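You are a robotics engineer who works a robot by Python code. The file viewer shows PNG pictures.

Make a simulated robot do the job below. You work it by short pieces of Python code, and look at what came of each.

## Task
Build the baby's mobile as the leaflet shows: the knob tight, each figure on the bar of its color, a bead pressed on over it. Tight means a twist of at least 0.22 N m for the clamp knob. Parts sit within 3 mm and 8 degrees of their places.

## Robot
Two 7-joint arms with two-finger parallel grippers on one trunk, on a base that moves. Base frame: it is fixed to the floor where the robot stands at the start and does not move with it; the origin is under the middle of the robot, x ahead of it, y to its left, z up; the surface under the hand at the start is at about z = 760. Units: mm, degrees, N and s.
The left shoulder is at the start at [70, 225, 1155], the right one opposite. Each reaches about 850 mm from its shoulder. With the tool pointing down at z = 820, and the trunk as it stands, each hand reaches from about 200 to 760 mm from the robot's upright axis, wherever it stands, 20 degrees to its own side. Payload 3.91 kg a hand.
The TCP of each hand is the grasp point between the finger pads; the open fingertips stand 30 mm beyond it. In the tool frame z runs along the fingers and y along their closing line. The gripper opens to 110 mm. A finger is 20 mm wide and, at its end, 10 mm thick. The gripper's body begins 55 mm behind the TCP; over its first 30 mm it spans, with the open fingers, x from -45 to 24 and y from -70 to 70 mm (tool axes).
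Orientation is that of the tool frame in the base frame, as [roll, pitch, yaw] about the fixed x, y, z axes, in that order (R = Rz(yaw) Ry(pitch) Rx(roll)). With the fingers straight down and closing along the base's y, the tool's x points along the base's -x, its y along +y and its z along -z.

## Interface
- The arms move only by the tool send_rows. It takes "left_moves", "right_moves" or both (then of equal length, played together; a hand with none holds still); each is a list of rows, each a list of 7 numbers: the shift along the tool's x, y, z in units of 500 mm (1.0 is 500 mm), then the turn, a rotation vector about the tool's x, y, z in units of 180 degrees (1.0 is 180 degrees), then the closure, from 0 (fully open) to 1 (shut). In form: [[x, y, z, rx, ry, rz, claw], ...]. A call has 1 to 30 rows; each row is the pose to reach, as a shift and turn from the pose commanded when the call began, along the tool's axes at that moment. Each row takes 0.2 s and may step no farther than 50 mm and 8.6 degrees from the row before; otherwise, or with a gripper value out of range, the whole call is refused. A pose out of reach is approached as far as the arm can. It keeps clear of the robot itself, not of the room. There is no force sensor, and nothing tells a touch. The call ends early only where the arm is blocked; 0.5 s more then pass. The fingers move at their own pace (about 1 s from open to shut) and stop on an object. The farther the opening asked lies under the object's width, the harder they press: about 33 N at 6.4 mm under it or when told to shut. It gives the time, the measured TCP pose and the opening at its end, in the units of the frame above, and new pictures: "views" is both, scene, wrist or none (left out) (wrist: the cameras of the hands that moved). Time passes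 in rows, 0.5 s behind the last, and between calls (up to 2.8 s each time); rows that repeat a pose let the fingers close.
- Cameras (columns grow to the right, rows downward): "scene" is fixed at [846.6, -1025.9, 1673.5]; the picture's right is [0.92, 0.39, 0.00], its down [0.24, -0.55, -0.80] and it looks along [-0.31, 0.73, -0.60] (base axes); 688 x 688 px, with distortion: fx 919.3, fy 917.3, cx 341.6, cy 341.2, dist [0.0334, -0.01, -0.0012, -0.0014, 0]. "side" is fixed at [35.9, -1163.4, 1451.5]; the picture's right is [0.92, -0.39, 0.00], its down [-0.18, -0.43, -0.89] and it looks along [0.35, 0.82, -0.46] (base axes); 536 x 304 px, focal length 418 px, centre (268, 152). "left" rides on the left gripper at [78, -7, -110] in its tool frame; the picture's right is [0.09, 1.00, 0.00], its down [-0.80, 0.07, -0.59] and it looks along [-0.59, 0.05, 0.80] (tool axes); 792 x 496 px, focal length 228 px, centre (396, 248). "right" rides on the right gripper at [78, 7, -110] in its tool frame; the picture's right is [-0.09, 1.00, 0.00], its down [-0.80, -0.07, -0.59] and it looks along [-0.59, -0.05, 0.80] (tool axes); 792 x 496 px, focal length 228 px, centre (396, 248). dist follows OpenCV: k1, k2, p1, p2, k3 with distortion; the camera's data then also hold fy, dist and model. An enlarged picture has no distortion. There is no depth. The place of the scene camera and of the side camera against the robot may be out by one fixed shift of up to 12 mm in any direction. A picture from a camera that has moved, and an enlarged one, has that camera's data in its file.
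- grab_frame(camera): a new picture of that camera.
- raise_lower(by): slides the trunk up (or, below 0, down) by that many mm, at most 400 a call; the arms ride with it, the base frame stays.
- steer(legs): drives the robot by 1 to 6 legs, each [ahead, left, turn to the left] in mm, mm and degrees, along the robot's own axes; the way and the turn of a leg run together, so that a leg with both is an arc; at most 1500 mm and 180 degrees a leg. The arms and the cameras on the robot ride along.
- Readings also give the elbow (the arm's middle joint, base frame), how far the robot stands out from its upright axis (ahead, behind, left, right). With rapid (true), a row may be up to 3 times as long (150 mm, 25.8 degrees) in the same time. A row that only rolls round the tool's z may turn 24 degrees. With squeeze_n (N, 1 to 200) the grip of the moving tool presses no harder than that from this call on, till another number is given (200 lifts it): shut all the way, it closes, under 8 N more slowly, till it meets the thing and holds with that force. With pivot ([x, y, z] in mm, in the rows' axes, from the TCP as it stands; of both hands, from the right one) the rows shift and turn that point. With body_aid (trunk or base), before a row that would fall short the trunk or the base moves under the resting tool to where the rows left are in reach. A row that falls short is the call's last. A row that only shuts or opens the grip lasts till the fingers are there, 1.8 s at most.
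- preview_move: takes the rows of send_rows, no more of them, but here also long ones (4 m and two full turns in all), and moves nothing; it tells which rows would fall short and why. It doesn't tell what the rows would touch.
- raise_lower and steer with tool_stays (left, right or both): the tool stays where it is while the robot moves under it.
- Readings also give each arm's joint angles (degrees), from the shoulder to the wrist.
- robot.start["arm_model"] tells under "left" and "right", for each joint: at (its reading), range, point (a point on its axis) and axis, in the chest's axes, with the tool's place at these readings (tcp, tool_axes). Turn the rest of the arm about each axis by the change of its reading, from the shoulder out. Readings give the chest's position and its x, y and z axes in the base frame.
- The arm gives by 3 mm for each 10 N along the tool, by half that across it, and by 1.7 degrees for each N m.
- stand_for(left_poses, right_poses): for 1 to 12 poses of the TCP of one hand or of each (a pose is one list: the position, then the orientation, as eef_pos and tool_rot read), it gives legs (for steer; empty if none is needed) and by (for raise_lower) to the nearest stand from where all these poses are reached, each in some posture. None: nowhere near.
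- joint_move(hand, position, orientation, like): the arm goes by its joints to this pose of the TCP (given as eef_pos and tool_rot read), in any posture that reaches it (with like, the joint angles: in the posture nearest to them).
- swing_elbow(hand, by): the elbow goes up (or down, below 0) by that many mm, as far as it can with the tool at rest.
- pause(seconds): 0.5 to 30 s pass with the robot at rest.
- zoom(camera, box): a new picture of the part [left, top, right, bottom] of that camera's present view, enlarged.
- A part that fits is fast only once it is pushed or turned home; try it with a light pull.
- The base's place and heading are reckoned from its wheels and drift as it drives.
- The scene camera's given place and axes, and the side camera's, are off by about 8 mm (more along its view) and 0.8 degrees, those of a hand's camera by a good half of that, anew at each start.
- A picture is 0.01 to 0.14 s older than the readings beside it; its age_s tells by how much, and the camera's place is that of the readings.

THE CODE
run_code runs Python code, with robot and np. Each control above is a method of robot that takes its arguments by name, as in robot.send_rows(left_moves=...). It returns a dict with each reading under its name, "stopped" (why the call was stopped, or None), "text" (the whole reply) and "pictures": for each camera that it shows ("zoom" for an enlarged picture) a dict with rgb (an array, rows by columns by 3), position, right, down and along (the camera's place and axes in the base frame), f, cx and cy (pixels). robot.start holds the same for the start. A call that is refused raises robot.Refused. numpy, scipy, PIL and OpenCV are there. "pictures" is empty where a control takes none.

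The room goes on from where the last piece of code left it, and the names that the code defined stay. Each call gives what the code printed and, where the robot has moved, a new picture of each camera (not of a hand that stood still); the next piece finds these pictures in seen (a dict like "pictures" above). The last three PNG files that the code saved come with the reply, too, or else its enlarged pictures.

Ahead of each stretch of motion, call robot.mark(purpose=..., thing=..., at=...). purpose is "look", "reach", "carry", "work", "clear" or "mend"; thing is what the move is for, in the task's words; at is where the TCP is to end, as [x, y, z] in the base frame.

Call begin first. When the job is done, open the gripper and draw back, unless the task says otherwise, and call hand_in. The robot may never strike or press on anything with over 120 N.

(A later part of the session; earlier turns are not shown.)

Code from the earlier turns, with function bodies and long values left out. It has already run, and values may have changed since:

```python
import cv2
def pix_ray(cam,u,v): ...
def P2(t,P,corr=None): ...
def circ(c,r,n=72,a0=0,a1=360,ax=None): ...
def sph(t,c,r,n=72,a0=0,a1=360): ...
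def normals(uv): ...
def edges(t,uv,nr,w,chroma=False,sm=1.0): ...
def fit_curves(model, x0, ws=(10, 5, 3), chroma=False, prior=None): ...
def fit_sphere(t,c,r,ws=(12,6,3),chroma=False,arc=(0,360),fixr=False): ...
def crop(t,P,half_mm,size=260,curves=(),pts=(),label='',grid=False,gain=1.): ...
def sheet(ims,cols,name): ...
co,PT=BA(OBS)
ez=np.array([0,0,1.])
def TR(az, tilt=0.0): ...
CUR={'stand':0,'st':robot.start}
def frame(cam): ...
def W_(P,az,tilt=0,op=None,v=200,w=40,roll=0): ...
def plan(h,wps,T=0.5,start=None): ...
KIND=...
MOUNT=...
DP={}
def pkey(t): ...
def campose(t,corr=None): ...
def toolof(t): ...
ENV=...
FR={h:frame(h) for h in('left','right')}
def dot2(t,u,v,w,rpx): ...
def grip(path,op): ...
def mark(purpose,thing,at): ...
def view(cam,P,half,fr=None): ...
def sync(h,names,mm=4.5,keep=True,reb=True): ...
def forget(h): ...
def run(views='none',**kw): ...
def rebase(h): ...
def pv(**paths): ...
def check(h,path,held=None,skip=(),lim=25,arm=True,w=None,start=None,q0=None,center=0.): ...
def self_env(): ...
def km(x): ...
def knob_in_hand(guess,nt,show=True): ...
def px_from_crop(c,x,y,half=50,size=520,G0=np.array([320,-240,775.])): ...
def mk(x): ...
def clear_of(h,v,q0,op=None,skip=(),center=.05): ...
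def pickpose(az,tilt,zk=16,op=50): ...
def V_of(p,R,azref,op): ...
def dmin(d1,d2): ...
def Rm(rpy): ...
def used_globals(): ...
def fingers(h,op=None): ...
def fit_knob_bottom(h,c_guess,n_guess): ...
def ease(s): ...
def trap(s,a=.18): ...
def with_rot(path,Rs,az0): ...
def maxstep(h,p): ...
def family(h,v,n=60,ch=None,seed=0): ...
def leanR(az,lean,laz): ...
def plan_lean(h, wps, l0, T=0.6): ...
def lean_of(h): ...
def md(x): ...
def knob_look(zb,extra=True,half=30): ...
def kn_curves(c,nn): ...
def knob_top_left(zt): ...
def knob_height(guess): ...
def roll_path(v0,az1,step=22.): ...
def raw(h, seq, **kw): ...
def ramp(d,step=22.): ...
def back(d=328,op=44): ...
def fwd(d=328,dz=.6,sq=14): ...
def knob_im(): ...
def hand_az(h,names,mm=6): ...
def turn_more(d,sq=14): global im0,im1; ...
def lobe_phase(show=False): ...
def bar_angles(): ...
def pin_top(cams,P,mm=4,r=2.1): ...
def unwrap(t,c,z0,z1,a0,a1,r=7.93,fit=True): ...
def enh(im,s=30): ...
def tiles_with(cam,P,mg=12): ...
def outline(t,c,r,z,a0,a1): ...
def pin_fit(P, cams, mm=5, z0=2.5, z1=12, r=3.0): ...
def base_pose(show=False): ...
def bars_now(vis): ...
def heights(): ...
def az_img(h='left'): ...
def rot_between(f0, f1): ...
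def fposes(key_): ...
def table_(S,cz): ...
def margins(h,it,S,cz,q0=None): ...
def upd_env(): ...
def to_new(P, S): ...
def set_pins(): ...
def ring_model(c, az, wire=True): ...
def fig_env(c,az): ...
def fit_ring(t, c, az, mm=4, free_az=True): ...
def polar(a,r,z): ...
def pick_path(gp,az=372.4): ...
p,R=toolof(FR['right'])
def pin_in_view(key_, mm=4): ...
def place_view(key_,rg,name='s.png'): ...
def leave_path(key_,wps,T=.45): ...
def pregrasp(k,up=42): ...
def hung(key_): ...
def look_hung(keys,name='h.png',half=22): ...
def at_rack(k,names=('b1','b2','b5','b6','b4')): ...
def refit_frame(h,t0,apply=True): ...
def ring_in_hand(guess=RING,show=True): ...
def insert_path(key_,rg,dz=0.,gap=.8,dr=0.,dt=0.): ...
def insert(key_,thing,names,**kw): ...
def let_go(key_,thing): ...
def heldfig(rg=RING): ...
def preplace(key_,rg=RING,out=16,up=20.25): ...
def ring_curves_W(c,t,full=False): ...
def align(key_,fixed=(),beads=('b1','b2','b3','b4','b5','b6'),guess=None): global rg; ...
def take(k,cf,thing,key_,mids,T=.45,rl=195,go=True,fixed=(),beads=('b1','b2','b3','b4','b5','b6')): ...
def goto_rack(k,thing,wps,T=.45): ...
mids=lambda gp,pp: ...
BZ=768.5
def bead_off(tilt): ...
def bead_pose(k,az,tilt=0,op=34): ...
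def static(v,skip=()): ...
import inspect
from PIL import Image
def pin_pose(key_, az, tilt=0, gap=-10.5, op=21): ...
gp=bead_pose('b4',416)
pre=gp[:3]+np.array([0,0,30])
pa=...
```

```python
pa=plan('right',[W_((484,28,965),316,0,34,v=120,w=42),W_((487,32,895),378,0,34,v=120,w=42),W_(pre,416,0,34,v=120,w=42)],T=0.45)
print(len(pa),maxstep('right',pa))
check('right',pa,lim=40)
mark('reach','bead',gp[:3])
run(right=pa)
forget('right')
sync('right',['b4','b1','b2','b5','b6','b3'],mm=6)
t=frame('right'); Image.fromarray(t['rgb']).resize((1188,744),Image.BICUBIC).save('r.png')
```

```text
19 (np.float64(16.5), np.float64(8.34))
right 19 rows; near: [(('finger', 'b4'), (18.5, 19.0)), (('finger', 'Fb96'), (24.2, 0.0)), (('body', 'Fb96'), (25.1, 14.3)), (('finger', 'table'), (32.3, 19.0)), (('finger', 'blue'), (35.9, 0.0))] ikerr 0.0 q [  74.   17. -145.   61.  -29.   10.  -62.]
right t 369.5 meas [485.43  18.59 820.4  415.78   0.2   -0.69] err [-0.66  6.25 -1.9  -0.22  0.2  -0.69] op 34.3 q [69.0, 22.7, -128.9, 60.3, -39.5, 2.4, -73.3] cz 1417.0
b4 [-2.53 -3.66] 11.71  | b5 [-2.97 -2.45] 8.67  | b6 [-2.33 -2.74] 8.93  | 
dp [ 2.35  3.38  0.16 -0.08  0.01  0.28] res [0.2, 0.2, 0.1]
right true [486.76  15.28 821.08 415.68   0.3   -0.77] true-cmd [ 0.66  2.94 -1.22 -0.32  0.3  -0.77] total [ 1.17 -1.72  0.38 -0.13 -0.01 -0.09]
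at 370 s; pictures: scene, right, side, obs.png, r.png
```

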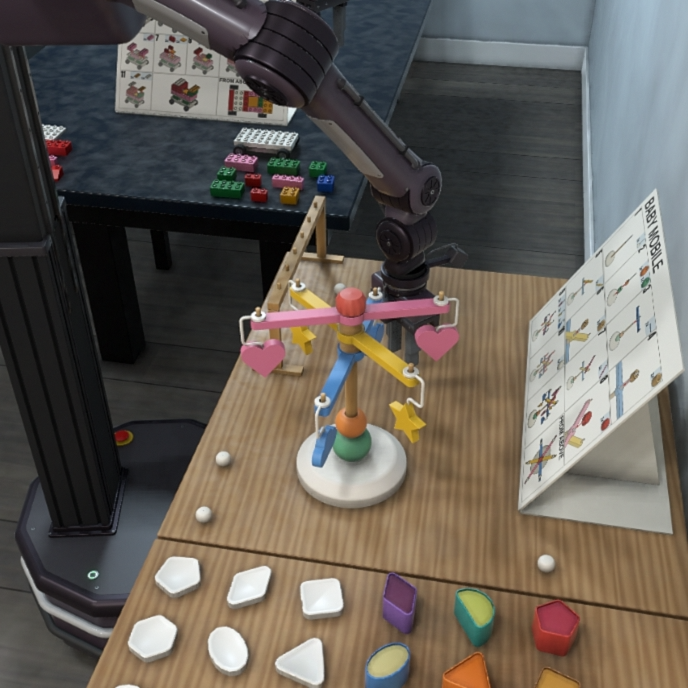

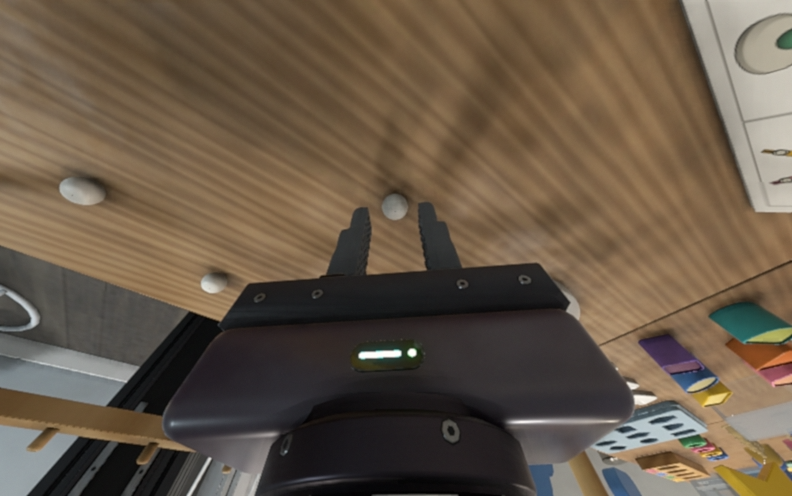

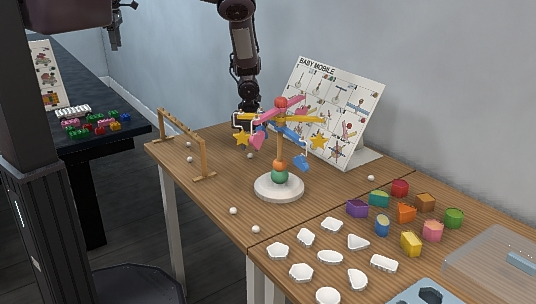

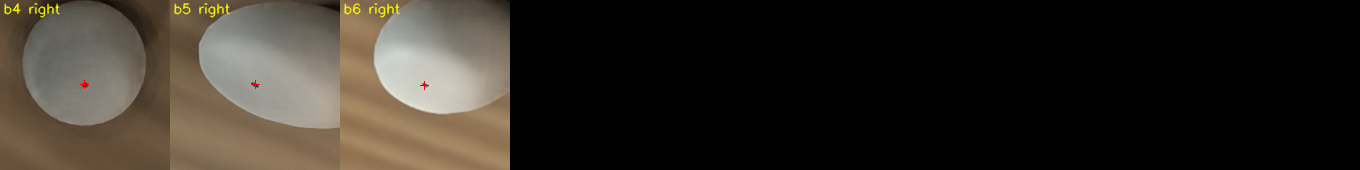

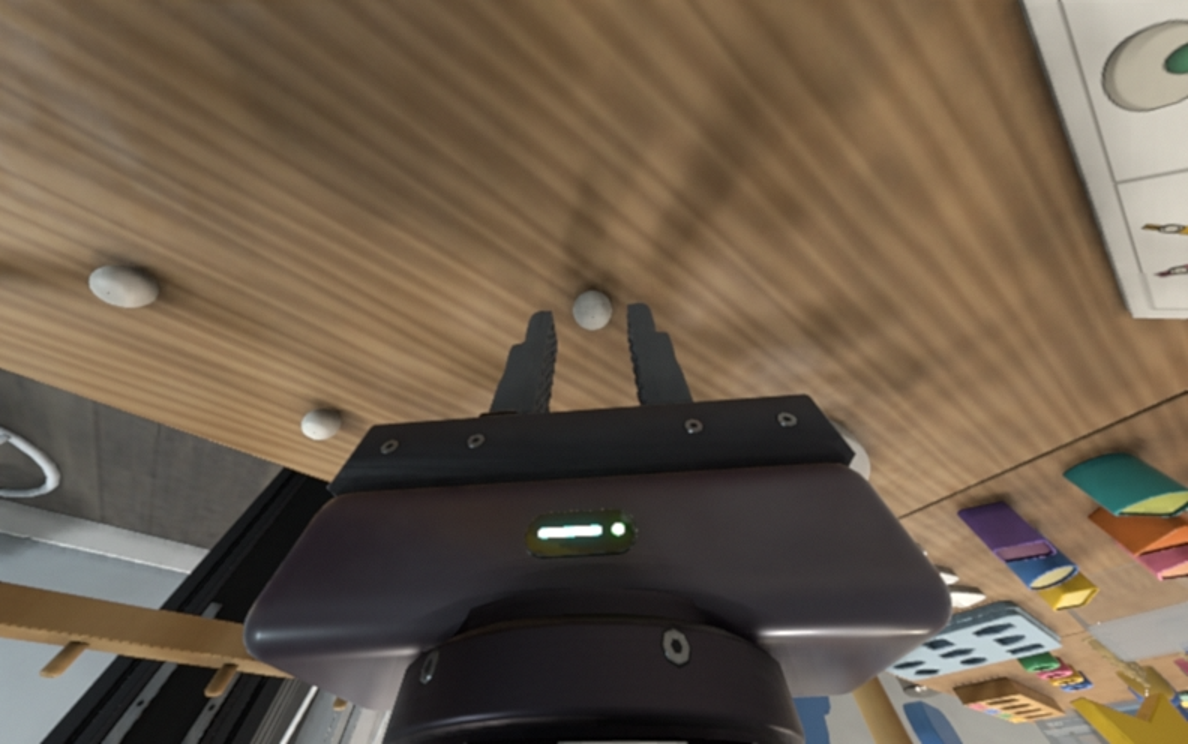

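```python
def bead_ray(t,c,r=10.5,arcs=((0,360),),ws=(10,5,3),mm=None):
    """fit the silhouette of a bead in tile t; returns image point of centre, radius, residual"""
    C_,R_=campose(t)
    d=(c-C_)/np.linalg.norm(c-C_)
    e1=np.cross(d,[0,0,1.]); e1/=np.linalg.norm(e1); e2=np.cross(d,e1)
    def m(x): return [(t,np.concatenate([sph(t,c+x[0]*e1+x[1]*e2,x[2],max(8,int((b-a)/5)),a,b) for a,b in arcs]))]
    return m,e1,e2
t=view('right',np.r_[PT['b4'][:2],BZ],20,FR['right'])
out=fit_sphere(t,np.r_[PT['b4'][:2],BZ],10.5)
print(out)
import dis
dis.dis(fit_curves)
```

```text
DEREF             15 (data)

  42           LOAD_DEREF               0 (model)
               PUSH_NULL
               LOAD_FAST                5 (x)
               CALL                     1
               GET_ITER
       L2:     FOR_ITER               107 (to L3)
               UNPACK_SEQUENCE          2
               STORE_FAST_STORE_FAST  120 (t, P)

  43           LOAD_GLOBAL              9 (P2 + NULL)
               LOAD_FAST_LOAD_FAST    120 (t, P)
               CALL                     2
               STORE_FAST               9 (uv)
               LOAD_GLOBAL             11 (normals + NULL)
               LOAD_FAST                9 (uv)
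               CALL                     1
               STORE_FAST              10 (nr)
               LOAD_GLOBAL             13 (edges + NULL)
               LOAD_FAST_LOAD_FAST    121 (t, uv)
               LOAD_FAST_LOAD_FAST    166 (nr, w)
               LOAD_FAST                3 (chroma)
               CALL                     5
               UNPACK_SEQUENCE          2
               STORE_FAST_STORE_FAST  188 (e, g)
               LOAD_DEREF              15 (data)
               LOAD_ATTR               15 (append + NULL|self)
               LOAD_FAST_LOAD_FAST    186 (e, nr)
               LOAD_GLOBAL              0 (np)
               LOAD_ATTR               17 (clip + NULL|self)
               LOAD_FAST               12 (g)
               LOAD_GLOBAL              0 (np)
               LOAD_ATTR               19 (median + NULL|self)
               LOAD_FAST               12 (g)
               CALL                     1
               LOAD_CONST               1 (1e-06)
               BINARY_OP                0 (+)
               BINARY_OP               11 (/)
               LOAD_CONST               2 (0)
               LOAD_CONST               3 (1)
               CALL                     3
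               BUILD_TUPLE              3
               CALL                     1
               POP_TOP
               JUMP_BACKWARD          109 (to L2)

  42   L3:     END_FOR
               POP_TOP

  44           LOAD_FAST               15 (data)
               LOAD_FAST                0 (model)
               LOAD_FAST                4 (prior)
               LOAD_FAST               16 (x00)
               BUILD_TUPLE              4
               LOAD_CONST               4 (<code object f at 0x55ee1017c4c0, file "code9", line 44>)
               MAKE_FUNCTION
               SET_FUNCTION_ATTRIBUTE   8 (closure)
               STORE_FAST              13 (f)

  48           LOAD_GLOBAL             21 (least_squares + NULL)
               LOAD_FAST_LOAD_FAST    213 (f, x)
               LOAD_CONST               5 ('soft_l1')
               LOAD_FAST                6 (w)
               LOAD_CONST               6 (5)
               BINARY_OP               11 (/)
               LOAD_CONST               7 (('loss', 'f_scale'))
               CALL_KW                  4
               STORE_FAST              14 (s)
               LOAD_GLOBAL             21 (least_squares + NULL)
               LOAD_FAST_LOAD_FAST    222 (f, s)
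               LOAD_ATTR               22 (x)
               LOAD_CONST               8 ('cauchy')
               LOAD_GLOBAL             25 (max + NULL)
               LOAD_FAST                6 (w)
               LOAD_CONST               9 (6)
               BINARY_OP               11 (/)
               LOAD_CONST              10 (0.6)
               CALL                     2
               LOAD_CONST               7 (('loss', 'f_scale'))
               CALL_KW                  4
               STORE_FAST_LOAD_FAST   238 (s, s)
               LOAD_ATTR               22 (x)
               STORE_FAST               5 (x)
               JUMP_BACKWARD          194 (to L1)

  40   L4:     END_FOR
               POP_TOP

  49           LOAD_FAST                5 (x)
               LOAD_GLOBAL              5 (float + NULL)
               LOAD_GLOBAL              0 (np)
               LOAD_ATTR               19 (median + NULL|self)
               LOAD_GLOBAL              0 (np)
               LOAD_ATTR               27 (abs + NULL|self)
               LOAD_FAST_CHECK         14 (s)
               LOAD_ATTR               28 (fun)
               CALL                     1
               CALL                     1
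               CALL                     1
               LOAD_DEREF              15 (data)
               BUILD_TUPLE              3
               RETURN_VALUE

Disassembly of <code object f at 0x55ee1017c4c0, file "code9", line 44>:
  --           COPY_FREE_VARS           4

  44           RESUME                   0

  45           LOAD_GLOBAL              1 (zip + NULL)
               LOAD_DEREF               8 (model)
               PUSH_NULL
               LOAD_FAST                0 (x)
               CALL                     1
               LOAD_DEREF               7 (data)
               CALL                     2
               GET_ITER
               LOAD_FAST_AND_CLEAR      1 (t)
               LOAD_FAST_AND_CLEAR      2 (P)
               LOAD_FAST_AND_CLEAR      3 (e)
               LOAD_FAST_AND_CLEAR      4 (nr)
               LOAD_FAST_AND_CLEAR      5 (g)
               SWAP                     6
       L1:     BUILD_LIST               0
               SWAP                     2
               GET_ITER
       L2:     FOR_ITER                46 (to L3)
               UNPACK_SEQUENCE          2
               UNPACK_SEQUENCE          2
               STORE_FAST_STORE_FAST   18 (t, P)
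               UNPACK_SEQUENCE          3
               STORE_FAST_STORE_FAST   52 (e, nr)
               STORE_FAST               5 (g)
               LOAD_GLOBAL              3 (P2 + NULL)
               LOAD_FAST_LOAD_FAST     18 (t, P)
               CALL                     2
               LOAD_FAST                3 (e)
               BINARY_OP               10 (-)
               LOAD_FAST                4 (nr)
               BINARY_OP                5 (*)
               LOAD_ATTR                5 (sum + NULL|self)
               LOAD_CONST               1 (1)
               CALL                     1
               LOAD_FAST                5 (g)
               BINARY_OP                5 (*)
               LIST_APPEND              2
               JUMP_BACKWARD           48 (to L2)
       L3:     END_FOR
               POP_TOP
       L4:     STORE_FAST               6 (r)
               STORE_FAST               4 (nr)
               STORE_FAST               3 (e)
               STORE_FAST               2 (P)
               STORE_FAST               1 (t)
               STORE_FAST               5 (g)

  46           LOAD_DEREF               9 (prior)
               POP_JUMP_IF_NONE        42 (to L5)
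               LOAD_FAST                6 (r)
               LOAD_ATTR                7 (append + NULL|self)
               LOAD_FAST                0 (x)
               LOAD_DEREF              10 (x00)
               BINARY_OP               10 (-)
               LOAD_GLOBAL              8 (np)
               LOAD_ATTR               11 (array + NULL|self)
               LOAD_DEREF               9 (prior)
               CALL                     1
               BINARY_OP               11 (/)
               CALL                     1
               POP_TOP

  47   L5:     LOAD_GLOBAL              8 (np)
               LOAD_ATTR               13 (concatenate + NULL|self)
               LOAD_FAST                6 (r)
               CALL                     1
               RETURN_VALUE

  --   L6:     SWAP                     2
               POP_TOP

  45           SWAP                     6
               STORE_FAST               5 (g)
               STORE_FAST               4 (nr)
               STORE_FAST               3 (e)
               STORE_FAST               2 (P)
               STORE_FAST               1 (t)
               RERAISE                  0
ExceptionTable:
  L1 to L4 -> L6 [6]
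at 370 s; pictures: 1451_zoom.png
```

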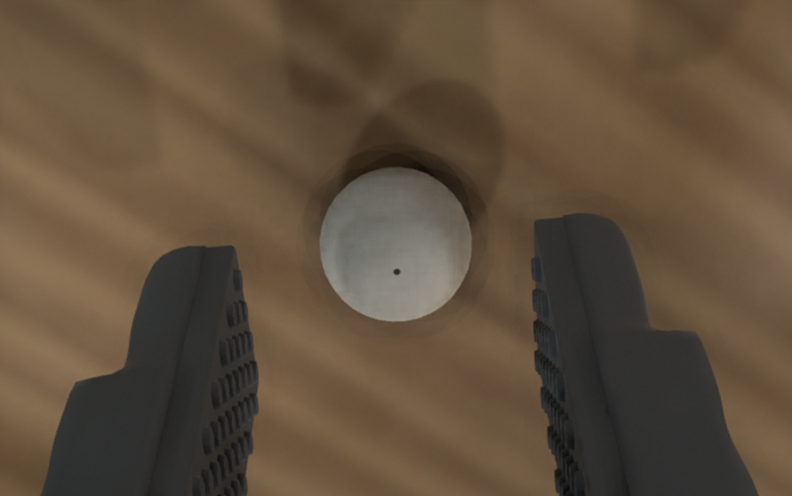

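```python
print(out)
gp=bead_pose('b4',416)
pa=grip(plan('right',[W_(gp[:3],416,0,34,v=70)],T=0.3),0)
print(len(pa))
run(right=pa)
forget('right')
sync('right',['b5','b6'],mm=5)
t=view('right',np.r_[PT['b4'][:2],BZ],20,FR['right'])
print(fit_sphere(t,np.r_[PT['b4'][:2],BZ],10.5))
sheet([crop(t,np.r_[PT['b4'][:2],BZ],22,size=600,curves=[sph(t,np.r_[PT['b4'][:2],BZ],10.5)],pts=[PT['b4']],gain=1.5)],1,'s.png')
```

```text
(array([486.19116603,  12.42703115, 768.5       ]), np.float64(10.476615511174248), 0.07374805191926645)
5
right t 371.4 meas [485.23  13.69 792.1  416.48   0.1    0.11] err [-0.86  1.35 -0.2   0.48  0.1   0.11] op 19.4 q [62.2, 20.3, -124.4, 50.7, -39.6, 3.5, -79.6] cz 1420.6
b5 [-4.32 -2.4 ] 7.52  | b6 [-3.42 -2.11] 7.82  | 
dp [ 2.47  2.05  0.78 -0.09  0.05  0.01] res [0.1, 0.2]
right true [486.69  12.17 792.88 416.4   -0.14   0.01] true-cmd [ 0.6  -0.17  0.58  0.4  -0.14  0.01] total [ 1.77 -1.89  0.95  0.27 -0.16 -0.08]
(array([486.98860416,  12.62642438, 768.5       ]), np.float64(10.494499960024351), 0.16274413570151502)
at 371 s; pictures: scene, right, side, obs.png, s.png
```

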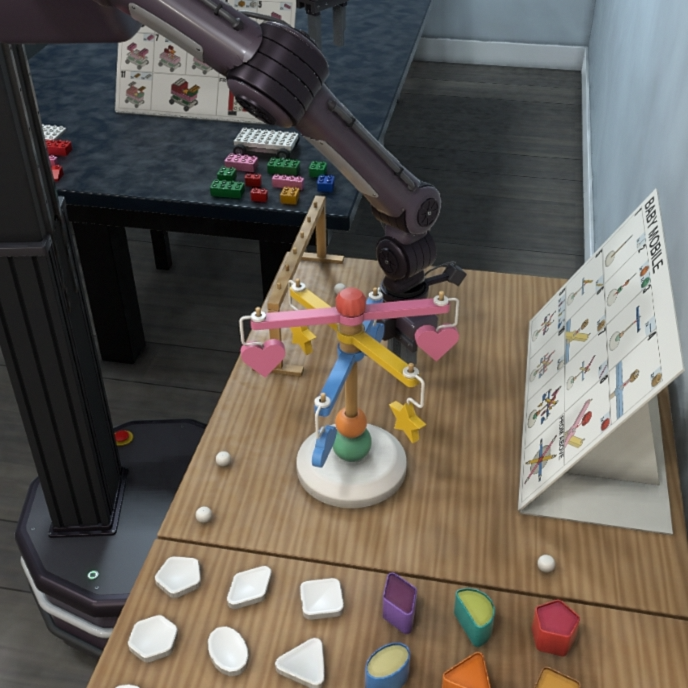

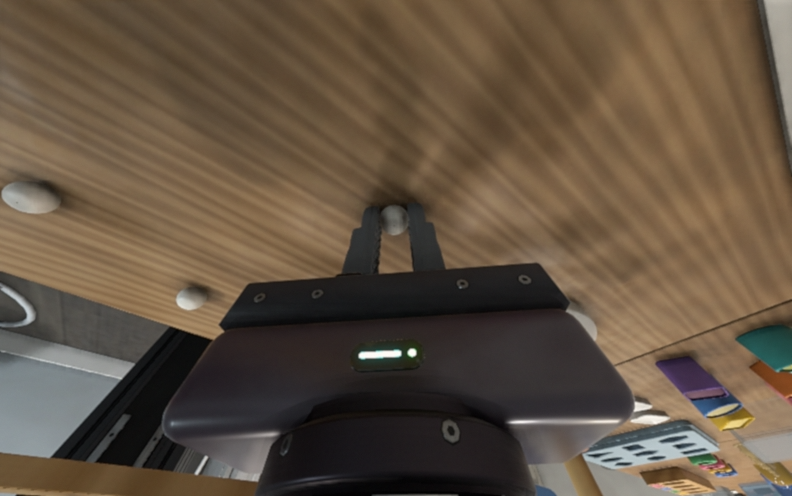

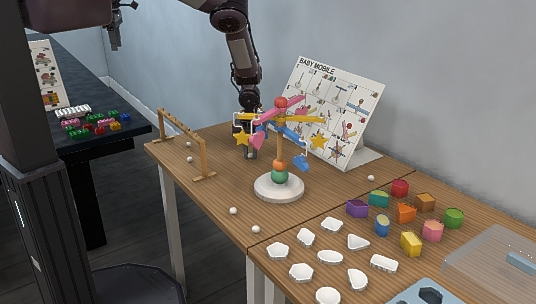

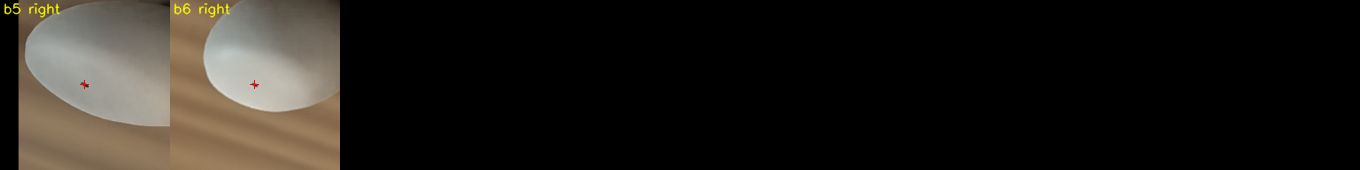

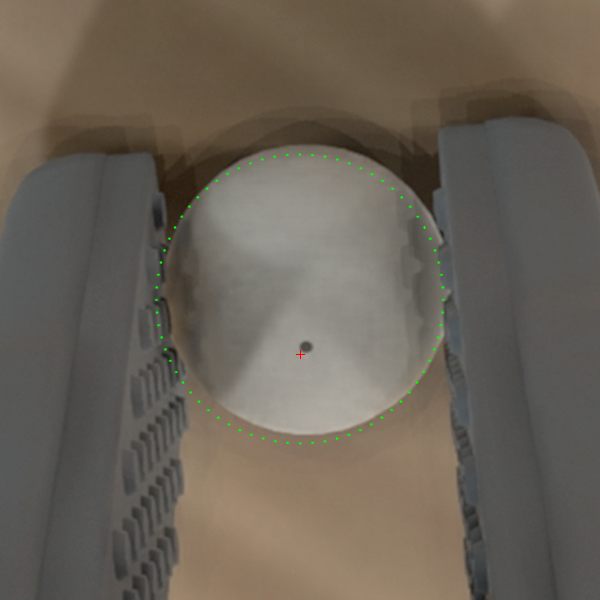

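```python
def bead_in_hand(guess=np.array([0,0,24.]),zfix=None,h='right',verbose=True):
    p,R=toolof(FR[h]); c=p+R@guess
    t=view(h,c,20,FR[h])
    C_,R_=campose(t)
    d=(c-C_)/np.linalg.norm(c-C_); e1=R[:,1]-d*(d@R[:,1]); e1/=np.linalg.norm(e1); e2=np.cross(d,e1)
    def sil(cc_,r):
        dd=cc_-C_; L=np.linalg.norm(dd); dd/=L
        a=np.radians(np.r_[np.linspace(28,152,32),np.linspace(208,332,32)])
        f1=e1-dd*(dd@e1); f1/=np.linalg.norm(f1); f2=np.cross(dd,f1)
        rr=r*np.sqrt(1-(r/L)**2); c2=cc_-dd*r*r/L
        S=c2+rr*(np.outer(np.cos(a),f1)+np.outer(np.sin(a),f2))
        return S[:32],S[32:]
    x,e,_=fit_curves(lambda x:[(t,s) for s in sil(c+x[0]*e1+x[1]*e2,x[2])],np.array([0,0,10.5]),ws=(18,8,4,3))
    c1=c+x[0]*e1+x[1]*e2; L=np.linalg.norm(c1-C_); d1=(c1-C_)/L
    c_r=C_+d1*L*10.485/x[2]
    if zfix is not None:   # keep tool-z
        s=(zfix-(R.T@(C_-p))[2])/(R.T@d1)[2]; c2=C_+d1*s
    else: c2=c_r
    # dot
    top=c2+np.array([0,0,7.8]); u,v=P2(t,top)
    rpx=0.45*t['f']/L
    res=dot2(t,u,v,int(3.5*t['f']/L),rpx)
    u1,v1=res[0],res[1]
    dr=pix_ray(dict(position=C_,right=R_[:,0],down=R_[:,1],along=R_[:,2],f=t['f'],cx=t['cx'],cy=t['cy']),u1,v1) if False else R_@np.array([(u1-t['cx'])/t['f'],(v1-t['cy'])/t['f'],1.]); dr/=np.linalg.norm(dr)
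    oc=C_-c2; b=oc@dr; disc=b*b-(oc@oc-7.8**2); ax=(C_+dr*(-b-np.sqrt(max(disc,0)))-c2)/7.8
    bt=R.T@(c2-p)
    if verbose: print('bead tool',np.round(bt,2),'by radius',np.round(R.T@(c_r-p),2),'world',np.round(c2,2),'e',round(e,2),'axis lean deg (x,y)',np.round(np.degrees(ax[:2]),1),'dot',np.round(res[2:],1))
    bead_in_hand.im=crop(t,c2,22,size=420,curves=list(sil(c2,10.485)),pts=[c2+ax*7.8],gain=1.4)
    return bt,ax
bt,ax=bead_in_hand()
p,R=toolof(FR['right']); print('tool z by table', p[2]-BZ)
bt,ax=bead_in_hand(zfix=p[2]-BZ)
sheet([bead_in_hand.im],1,'s.png')
```

```text
Traceback (most recent call last):
  File "code191", line 31, in <module>
    bt,ax=bead_in_hand()
          ~~~~~~~~~~~~^^
  File "code191", line 21, in bead_in_hand
    top=c2+np.array([0,0,7.8]); u,v=P2(t,top)
                                ^^^
ValueError: not enough values to unpack (expected 2, got 1)
at 371 s; pictures: 1458_zoom.png
```

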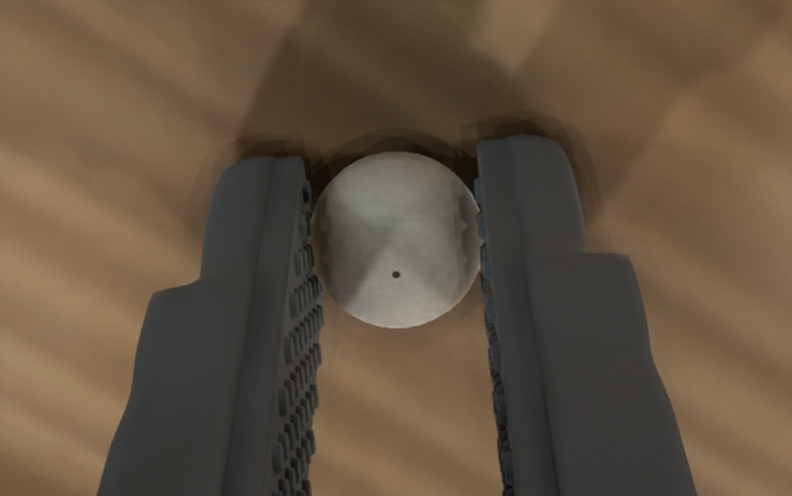

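```python
from scipy import ndimage as ndi
def find_dot(t,u,v,w,rpx):
    g=t['rgb'].astype(float).mean(2)
    a=ndi.gaussian_filter(g,rpx*0.6); b=ndi.gaussian_filter(g,rpx*2.2)
    D=(b-a)/(b+5)
    x0,x1,y0,y1=max(int(u-w),1),min(int(u+w),g.shape[1]-2),max(int(v-w),1),min(int(v+w),g.shape[0]-2)
    sub=D[y0:y1+1,x0:x1+1]; j,i=np.unravel_index(np.argmax(sub),sub.shape); j+=y0; i+=x0
    du=0.5*(D[j,i-1]-D[j,i+1])/(D[j,i-1]-2*D[j,i]+D[j,i+1]); dv=0.5*(D[j-1,i]-D[j+1,i])/(D[j-1,i]-2*D[j,i]+D[j+1,i])
    return i+du,j+dv,D[j,i]
def ray_of(t,u,v):
    C_,R_=campose(t); d=R_@np.array([(u-t['cx'])/t['f'],(v-t['cy'])/t['f'],1.]); return C_,d/np.linalg.norm(d)
def sil_arcs(C_,e1,cc_,r,arcs=((28,152),(208,332))):
    dd=cc_-C_; L=np.linalg.norm(dd); dd=dd/L
    f1=e1-dd*(dd@e1); f1=f1/np.linalg.norm(f1); f2=np.cross(dd,f1)
    rr=r*np.sqrt(1-(r/L)**2); c2=cc_-dd*r*r/L; o=[]
    for a0,a1 in arcs:
        a=np.radians(np.linspace(a0,a1,max(6,int(abs(a1-a0)/4))))
        o.append(c2+rr*(np.outer(np.cos(a),f1)+np.outer(np.sin(a),f2)))
    return o
def bead_in_hand(guess=np.array([0,0,24.]),zfix=None,h='right',verbose=True):
    p,R=toolof(FR[h]); c=p+R@guess
    t=view(h,c,20,FR[h])
    C_,R_=campose(t)
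    d=(c-C_)/np.linalg.norm(c-C_); e1=R[:,1]-d*(d@R[:,1]); e1/=np.linalg.norm(e1); e2=np.cross(d,e1)
    x,e,_=fit_curves(lambda x:[(t,s) for s in sil_arcs(C_,e1,c+x[0]*e1+x[1]*e2,x[2])],np.array([0,0,10.5]),ws=(18,8,4,3))
    c1=c+x[0]*e1+x[1]*e2; L=np.linalg.norm(c1-C_); d1=(c1-C_)/L
    c_r=C_+d1*L*10.485/x[2]
    if zfix is not None:
        s=(zfix-(R.T@(C_-p))[2])/(R.T@d1)[2]; c2=C_+d1*s
    else: c2=c_r
    u,v=P2(t,c2+np.array([0,0,7.8]))[0]
    u1,v1,sc=find_dot(t,u,v,3.0*t['f']/L,0.45*t['f']/L)
    _,dr=ray_of(t,u1,v1)
    oc=C_-c2; b=oc@dr; disc=b*b-(oc@oc-7.8**2); ax=(C_+dr*(-b-np.sqrt(max(disc,0)))-c2)/7.8
    bt=R.T@(c2-p)
    if verbose: print('bead tool',np.round(bt,2),'by radius',np.round(R.T@(c_r-p),2),'world',np.round(c2,2),'e',round(e,2),'axis lean deg (x,y)',np.round(np.degrees(ax[:2]),1),'dot',round(sc,2))
    bead_in_hand.im=crop(t,c2,22,size=420,curves=sil_arcs(C_,e1,c2,10.485),pts=[c2+ax*7.8],gain=1.4)
    return bt,ax
bt,ax=bead_in_hand()
p,R=toolof(FR['right']); print('tool z by table', p[2]-BZ)
bt,ax=bead_in_hand(zfix=p[2]-BZ)
sheet([bead_in_hand.im],1,'s.png')
def heldbead(bt):
    a=np.radians(np.arange(0,360,30)); P=[]
    for el in (-50,-25,0,25,50):
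        P.append(np.c_[10.5*np.cos(np.radians(el))*np.cos(a),10.5*np.cos(np.radians(el))*np.sin(a),np.full(len(a),10.5*np.sin(np.radians(el)))])
    return np.vstack(P)+bt
def over(key_,az,tilt,bt,gap):
    c=PT[key_]+np.array([0,0,gap+8.2])
    return c-TR(az,tilt)@bt
P_=over('b96',452,0,bt,18)
print(P_)
pa=plan('right',[W_((487,26,850),418,0,0,v=150),W_((486,24,990),440,0,0,v=170),W_((484,-20,P_[2]+10),450,0,0,v=170),W_(P_,452,0,0,v=140)],T=0.45)
print(len(pa),maxstep('right',pa))
check('right',pa,held=heldbead(bt),skip=('b4',),lim=40)
```

```text
bead tool [ 0.67 -0.01 24.26] by radius [ 0.67 -0.01 24.26] world [487.02  12.68 768.61] e 0.15 axis lean deg (x,y) [-1.   0.5] dot 0.4
tool z by table 24.37631192585218
bead tool [ 0.61 -0.01 24.38] by radius [ 0.67 -0.01 24.27] world [486.98  12.63 768.5 ] e 0.15 axis lean deg (x,y) [-1.   0.5] dot 0.41
[ 482.50996565  -95.59990937 1036.27631193]
14 (np.float64(31.9), np.float64(5.02))
right 14 rows; near: [(('held', 'table'), (0.4, 0.0)), (('finger', 'table'), (2.8, 0.0)), (('held', 'blue'), (17.5, 13.7)), (('finger', 'blue'), (20.6, 14.0)), (('body', 'Fb96'), (25.3, 0.0)), (('held', 'Fb96'), (28.6, 14.0)), (('finger', 'Fb96'), (31.0, 14.0)), (('j6', 'Fb96'), (37.9, 0.0))] ikerr 0.0 q [ 104.   58. -132.  103.  -59.    1. -113.]
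at 371 s; pictures: s.png
```

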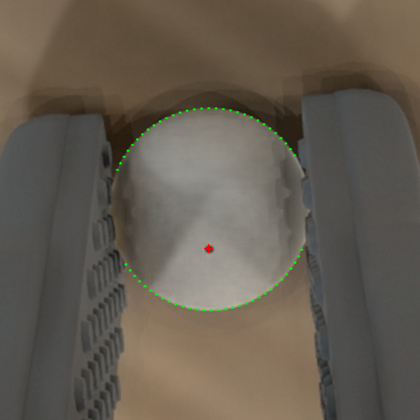

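```python
ENV.pop('b4',None)
mark('carry','bead',over('b96',452,0,bt,-10.5))
run(right=pa)
forget('right')
sync('right',['b5','b6','b1','b2','b3'],mm=6)
bt2,ax=bead_in_hand(bt,zfix=bt[2])
ims=[bead_in_hand.im]
p,R=toolof(FR['right']); cB=p+R@bt2
for cam in ('right','scene','side'):
    t=view(cam,PT['b96']+np.array([0,0,8]),34,FR.get(cam))
    ims.append(crop(t,PT['b96']+np.array([0,0,8]),34,size=420,curves=[circ(PT['b96'],2.1,24),circ(PT['b96']-np.array([0,0,10.5]),9.05,40),sph(t,cB,10.5,40)],gain=1.2))
sheet(ims,2,'s.png')
```

```text
right t 375.0 meas [ 480.21  -93.81 1035.49  451.58    0.2     0.2 ] err [-2.3   1.78 -0.78 -0.42  0.2   0.2 ] op 19.4 q [97.0, 60.7, -122.8, 103.4, -63.0, -2.5, -114.2] cz 1421.7
b6 [ 0.21 -0.15] 12.36  | b1 [-0.9   1.81] 3.41  | b3 [-3.27 -3.92] 6.3  | 
dp [-6.95  6.96  0.63  0.86  0.87  0.69] res [0.5, 2.4, 0.8]
right true [ 476.42  -97.62 1036.92  451.56    0.9    -0.98] true-cmd [-6.09 -2.02  0.64 -0.44  0.9  -0.98] total [-4.32 -3.91  1.6  -0.17  0.75 -1.06]
bead tool [ 0.61 -0.02 24.38] by radius [ 0.32 -0.04 24.88] world [ 476.79  -96.62 1012.56] e 0.22 axis lean deg (x,y) [-2.1 -1.3] dot 0.45
at 375 s; pictures: scene, right, side, obs.png, s.png
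```

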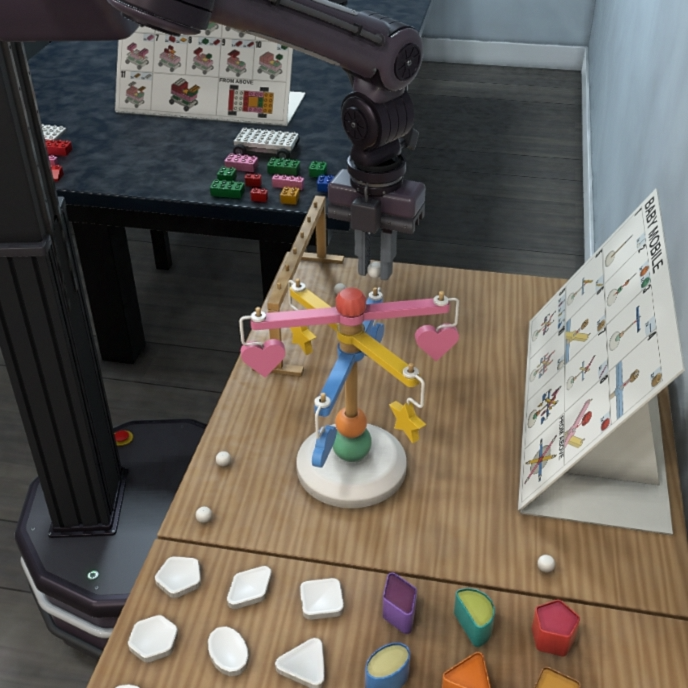

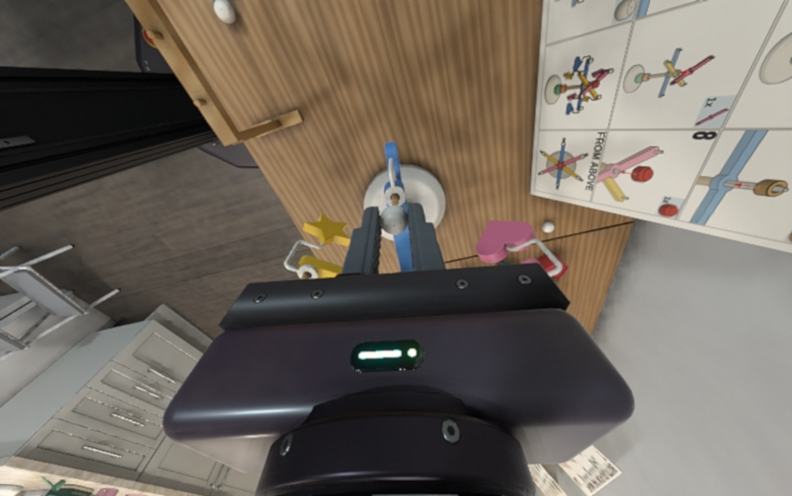

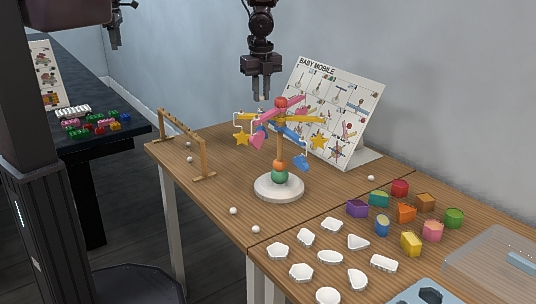

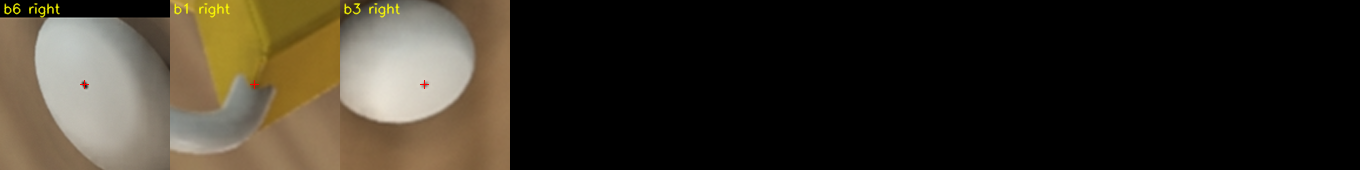

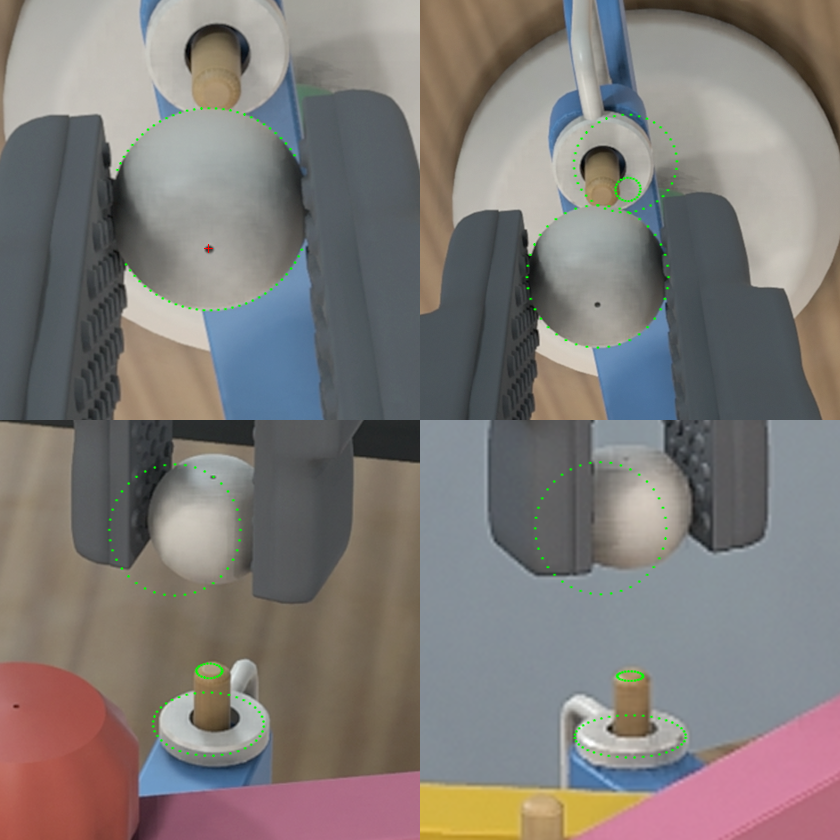

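```python
from scipy.optimize import least_squares
def hidden(C_,P,p,R,op,cB=None,mg=0.7):
    """points hidden by the fingers (boxes) or the held bead"""
    Cl=R.T@(C_-p); Pl=(P-p)@R; D=Pl-Cl; hid=np.zeros(len(P),bool)
    bx=[]
    for s in (-1,1):
        y0,y1=sorted((s*(op/2-0.3),s*(op/2+10))); bx.append((np.array([-10,y0,0.]),np.array([10,y1,30.])))
        y0,y1=sorted((s*(op/2-0.3),s*(op/2+14))); bx.append((np.array([-11,y0,-55.]),np.array([11,y1,4.])))
    bx.append((np.array([-24,-64,-105.]),np.array([24,64,-55.])))
    for lo,hi in bx:
        with np.errstate(divide='ignore',invalid='ignore'):
            t1=(lo-mg-Cl)/D; t2=(hi+mg-Cl)/D
        tn=np.nanmax(np.minimum(t1,t2),1); tf=np.nanmin(np.maximum(t1,t2),1)
        hid|=(tn<tf)&(tn<1.0)&(tf>0)
    if cB is not None:
        U=P-C_; L=np.linalg.norm(U,axis=1); U=U/L[:,None]; s=U@(cB-C_)
        d=np.linalg.norm(C_+U*s[:,None]-cB,axis=1); hid|=(d<10.5+mg)&(s<L)
    return hid
def grad_score(t,uv,nr,w,step=1.0):
    im=t['rgb'].astype(np.float32); im=np.log(im+25)
    gx=cv2.Sobel(cv2.GaussianBlur(im,(0,0),1.2),cv2.CV_32F,1,0); gy=cv2.Sobel(cv2.GaussianBlur(im,(0,0),1.2),cv2.CV_32F,0,1)
    H,W=im.shape[:2]; s=np.arange(-w,w+0.01,step); SX,SY=np.meshgrid(s,s)
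    X=np.clip(np.rint(uv[:,0][:,None]+SX.ravel()),0,W-1).astype(int); Y=np.clip(np.rint(uv[:,1][:,None]+SY.ravel()),0,H-1).astype(int)
    g=np.linalg.norm(gx[Y,X]*nr[:,0][:,None,None]+gy[Y,X]*nr[:,1][:,None,None],axis=2)
    sc=np.sqrt(np.minimum(g,1.0)).mean(0); k=np.argmax(sc)
    return np.array([SX.ravel()[k],SY.ravel()[k]]),sc[k]/sc.mean()
def pin_curves(C_,P,top=True,z0=1.3,z1=8.5):
    d=P-C_; d[2]=0; d/=np.linalg.norm(d); n=np.array([-d[1],d[0],0])
    zz=np.linspace(-z1,-z0,16)[:,None]*ez
    o=[P+3*n+zz,P-3*n+zz]
    if top:
        a=np.radians(np.linspace(-75,75,20)); U=np.outer(np.cos(a),d)+np.outer(np.sin(a),n)
        v=(P-C_)/np.linalg.norm(P-C_); el=np.degrees(np.arcsin(-v[2]))
        o.append(P-0.9*ez+3*U if el>45 else P+2.1*U[3:-3])
    return o
def aim(key_,bt,cams=('scene','side'),h='right',pincams=None,apply=True,name='s.png',beadw=4.0,pinw=4.0,ps=(3.0,0.2),half=30,pinsig=0.6):
    pincams=(h,)+tuple(cams) if pincams is None else pincams
    forget(h); FR[h]=frame(h); k=pkey(FR[h]); DP[k]=np.zeros(6)
    op=CUR['st'][h+'_opening']+0.8; P0=PT[key_].copy()
    bt2,ax=bead_in_hand(bt,zfix=bt[2],h=h)
    p,R=toolof(FR[h]); cB=p+R@bt2
    mid=(cB+P0)/2
    T={c:view(c,mid,half,FR[h] if c==h else None) for c in set(cams)|set(pincams)}
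    ray=R.T@(cB-campose(FR[h])[0]); ray/=np.linalg.norm(ray)
    def state(x):
        DP[k]=x[:6]; p,R=toolof(FR[h]); return p,R,p+R@(bt2+x[8]*ray),P0+np.r_[x[6:8],x[9]]
    def groups(x):
        p,R,cB,P=state(x); G=[]
        for c in cams:
            C_=campose(T[c])[0]; G.append((c,'bead',sil_arcs(C_,np.cross(cB-C_,ez),cB,10.45,arcs=((0,356),))))
        for c in pincams:
            G.append((c,'pin',pin_curves(campose(T[c])[0],P.copy())))
        return G
    def masks(x,G):
        p,R,cB,P=state(x); M=[]
        for c,kind,cv in G:
            C_=campose(T[c])[0]; Q=np.vstack(cv)
            m=~hidden(C_,Q,p,R,op,cB if kind=='pin' else None)
            if kind=='bead': m&=np.abs(Q[:,2]-cB[2])<7.3
            M.append(m)
        return M
    def uvn(c,cv):
        U=[P2(T[c],q) for q in cv]; return np.vstack(U),np.vstack([normals(u) for u in U])
    sig=np.r_[[ps[0]]*3,[ps[1]]*3,pinsig,pinsig,0.5,0.3]
    def mmpx(c): return np.linalg.norm(mid-campose(T[c])[0])/T[c]['f']
    SG={'scene':0.25,'side':0.35,h:0.15}
    x=np.zeros(10)
    for it,w in enumerate(('c',1.2,0.8,0.7)):
        G=groups(x); M=masks(x,G); data=[]
        for (c,kind,cv),m in zip(G,M):
            if m.sum()<6: data.append(None); continue
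            uv,nr=uvn(c,cv)
            if w=='c':
                ww=(beadw if kind=='bead' else (pinw if c==h else 1.5))/mmpx(c)
                sh,q=grad_score(T[c],uv[m],nr[m],int(ww)+1)
                print(c,kind,np.round(sh*mmpx(c),1),round(q,1),end=' | ')
                data.append((uv+sh,nr,m*1.0))
            else:
                e,g=edges(T[c],uv,nr,max(3,int(w/mmpx(c))),True)
                data.append((e,nr,m*np.clip(g/(np.median(g[m])+1e-6),0,1)))
        def f(x,parts=False):
            r=[]
            for (c,kind,cv),d in zip(groups(x),data):
                if d is None: r.append(np.zeros(0)); continue
                uv=np.vstack([P2(T[c],q) for q in cv]); e,nr,g=d
                z=((uv-e)*nr).sum(1)*mmpx(c)
                if parts: r.append(z[g>0.3]); continue
                z=np.sign(z)*0.35*np.sqrt(np.log1p((z/0.35)**2)) if w!='c' else z
                r.append(z*g/SG[c]*np.sqrt(3.0/max((g>0).sum(),8)))
            return r if parts else np.concatenate(r+[x/sig])
        s=least_squares(f,x); x=s.x
    p,R,cB,P=state(x)
    J=s.jac; cov=np.linalg.inv(J.T@J)
    def relf(x): q=state(x); return q[2]-q[3]
    A=np.array([(relf(x+np.eye(10)[i]*1e-3)-relf(x))/1e-3 for i in range(10)]).T; p,R,cB,P=state(x)
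    print('\nres',[(c,kind,len(z),round(float(np.median(np.abs(z))),2)) for (c,kind,_),z in zip(G,f(x,True)) if len(z)])
    p,R,cB,P=state(x)
    print('x',np.round(x,2),'bead-pin',np.round(cB-P,2),'+-',np.round(np.sqrt(np.diag(A@cov@A.T)),2),'pin',np.round(P,2))
    G=groups(x); M=masks(x,G); ims=[]
    for c in [h]+[c for c in ('scene','side') if c in T]:
        if c not in T: continue
        cv=[np.vstack(q)[m] for (c2,kind,q),m in zip(G,M) if c2==c and m.any()]
        ims.append(crop(T[c],mid,half*0.85,size=460,curves=cv,gain=1.2))
    sheet(ims,3,name)
    if apply: rebase(h)
    return R.T@(cB-p),P
btA,PA=aim('b96',bt)
```

```text
bead tool [ 0.61 -0.02 24.38] by radius [ 0.32 -0.04 24.88] world [ 481.41  -92.95 1010.05] e 0.21 axis lean deg (x,y) [-1.  -0.5] dot 0.44
scene bead [ 0.9 -3.1] 1.9 | side bead [-0.5 -4.5] 1.9 | right pin [-0.6 -4.1] 2.7 | scene pin [ 0.4 -0.2] 1.6 | side pin [ 0.  -0.5] 1.3 | 
res [('scene', 'bead', 16, 0.13), ('side', 'bead', 14, 0.06), ('right', 'pin', 35, 0.13), ('scene', 'pin', 35, 0.15), ('side', 'pin', 46, 0.23)]
x [ 1.04  3.53 -2.96 -0.05 -0.03 -0.02  0.47  0.21 -0.08  0.04] bead-pin [-0.63  0.61 28.91] +- [0.14 0.48 0.43] pin [482.94 -94.78 985.74]
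right true [ 482.44  -94.86 1038.96  451.6     0.1     0.24] true-cmd [ 6.03  2.76  2.04  0.04 -0.8   1.22] total [ 1.71 -1.15  3.64 -0.13 -0.05  0.15]
at 375 s; pictures: s.png
```

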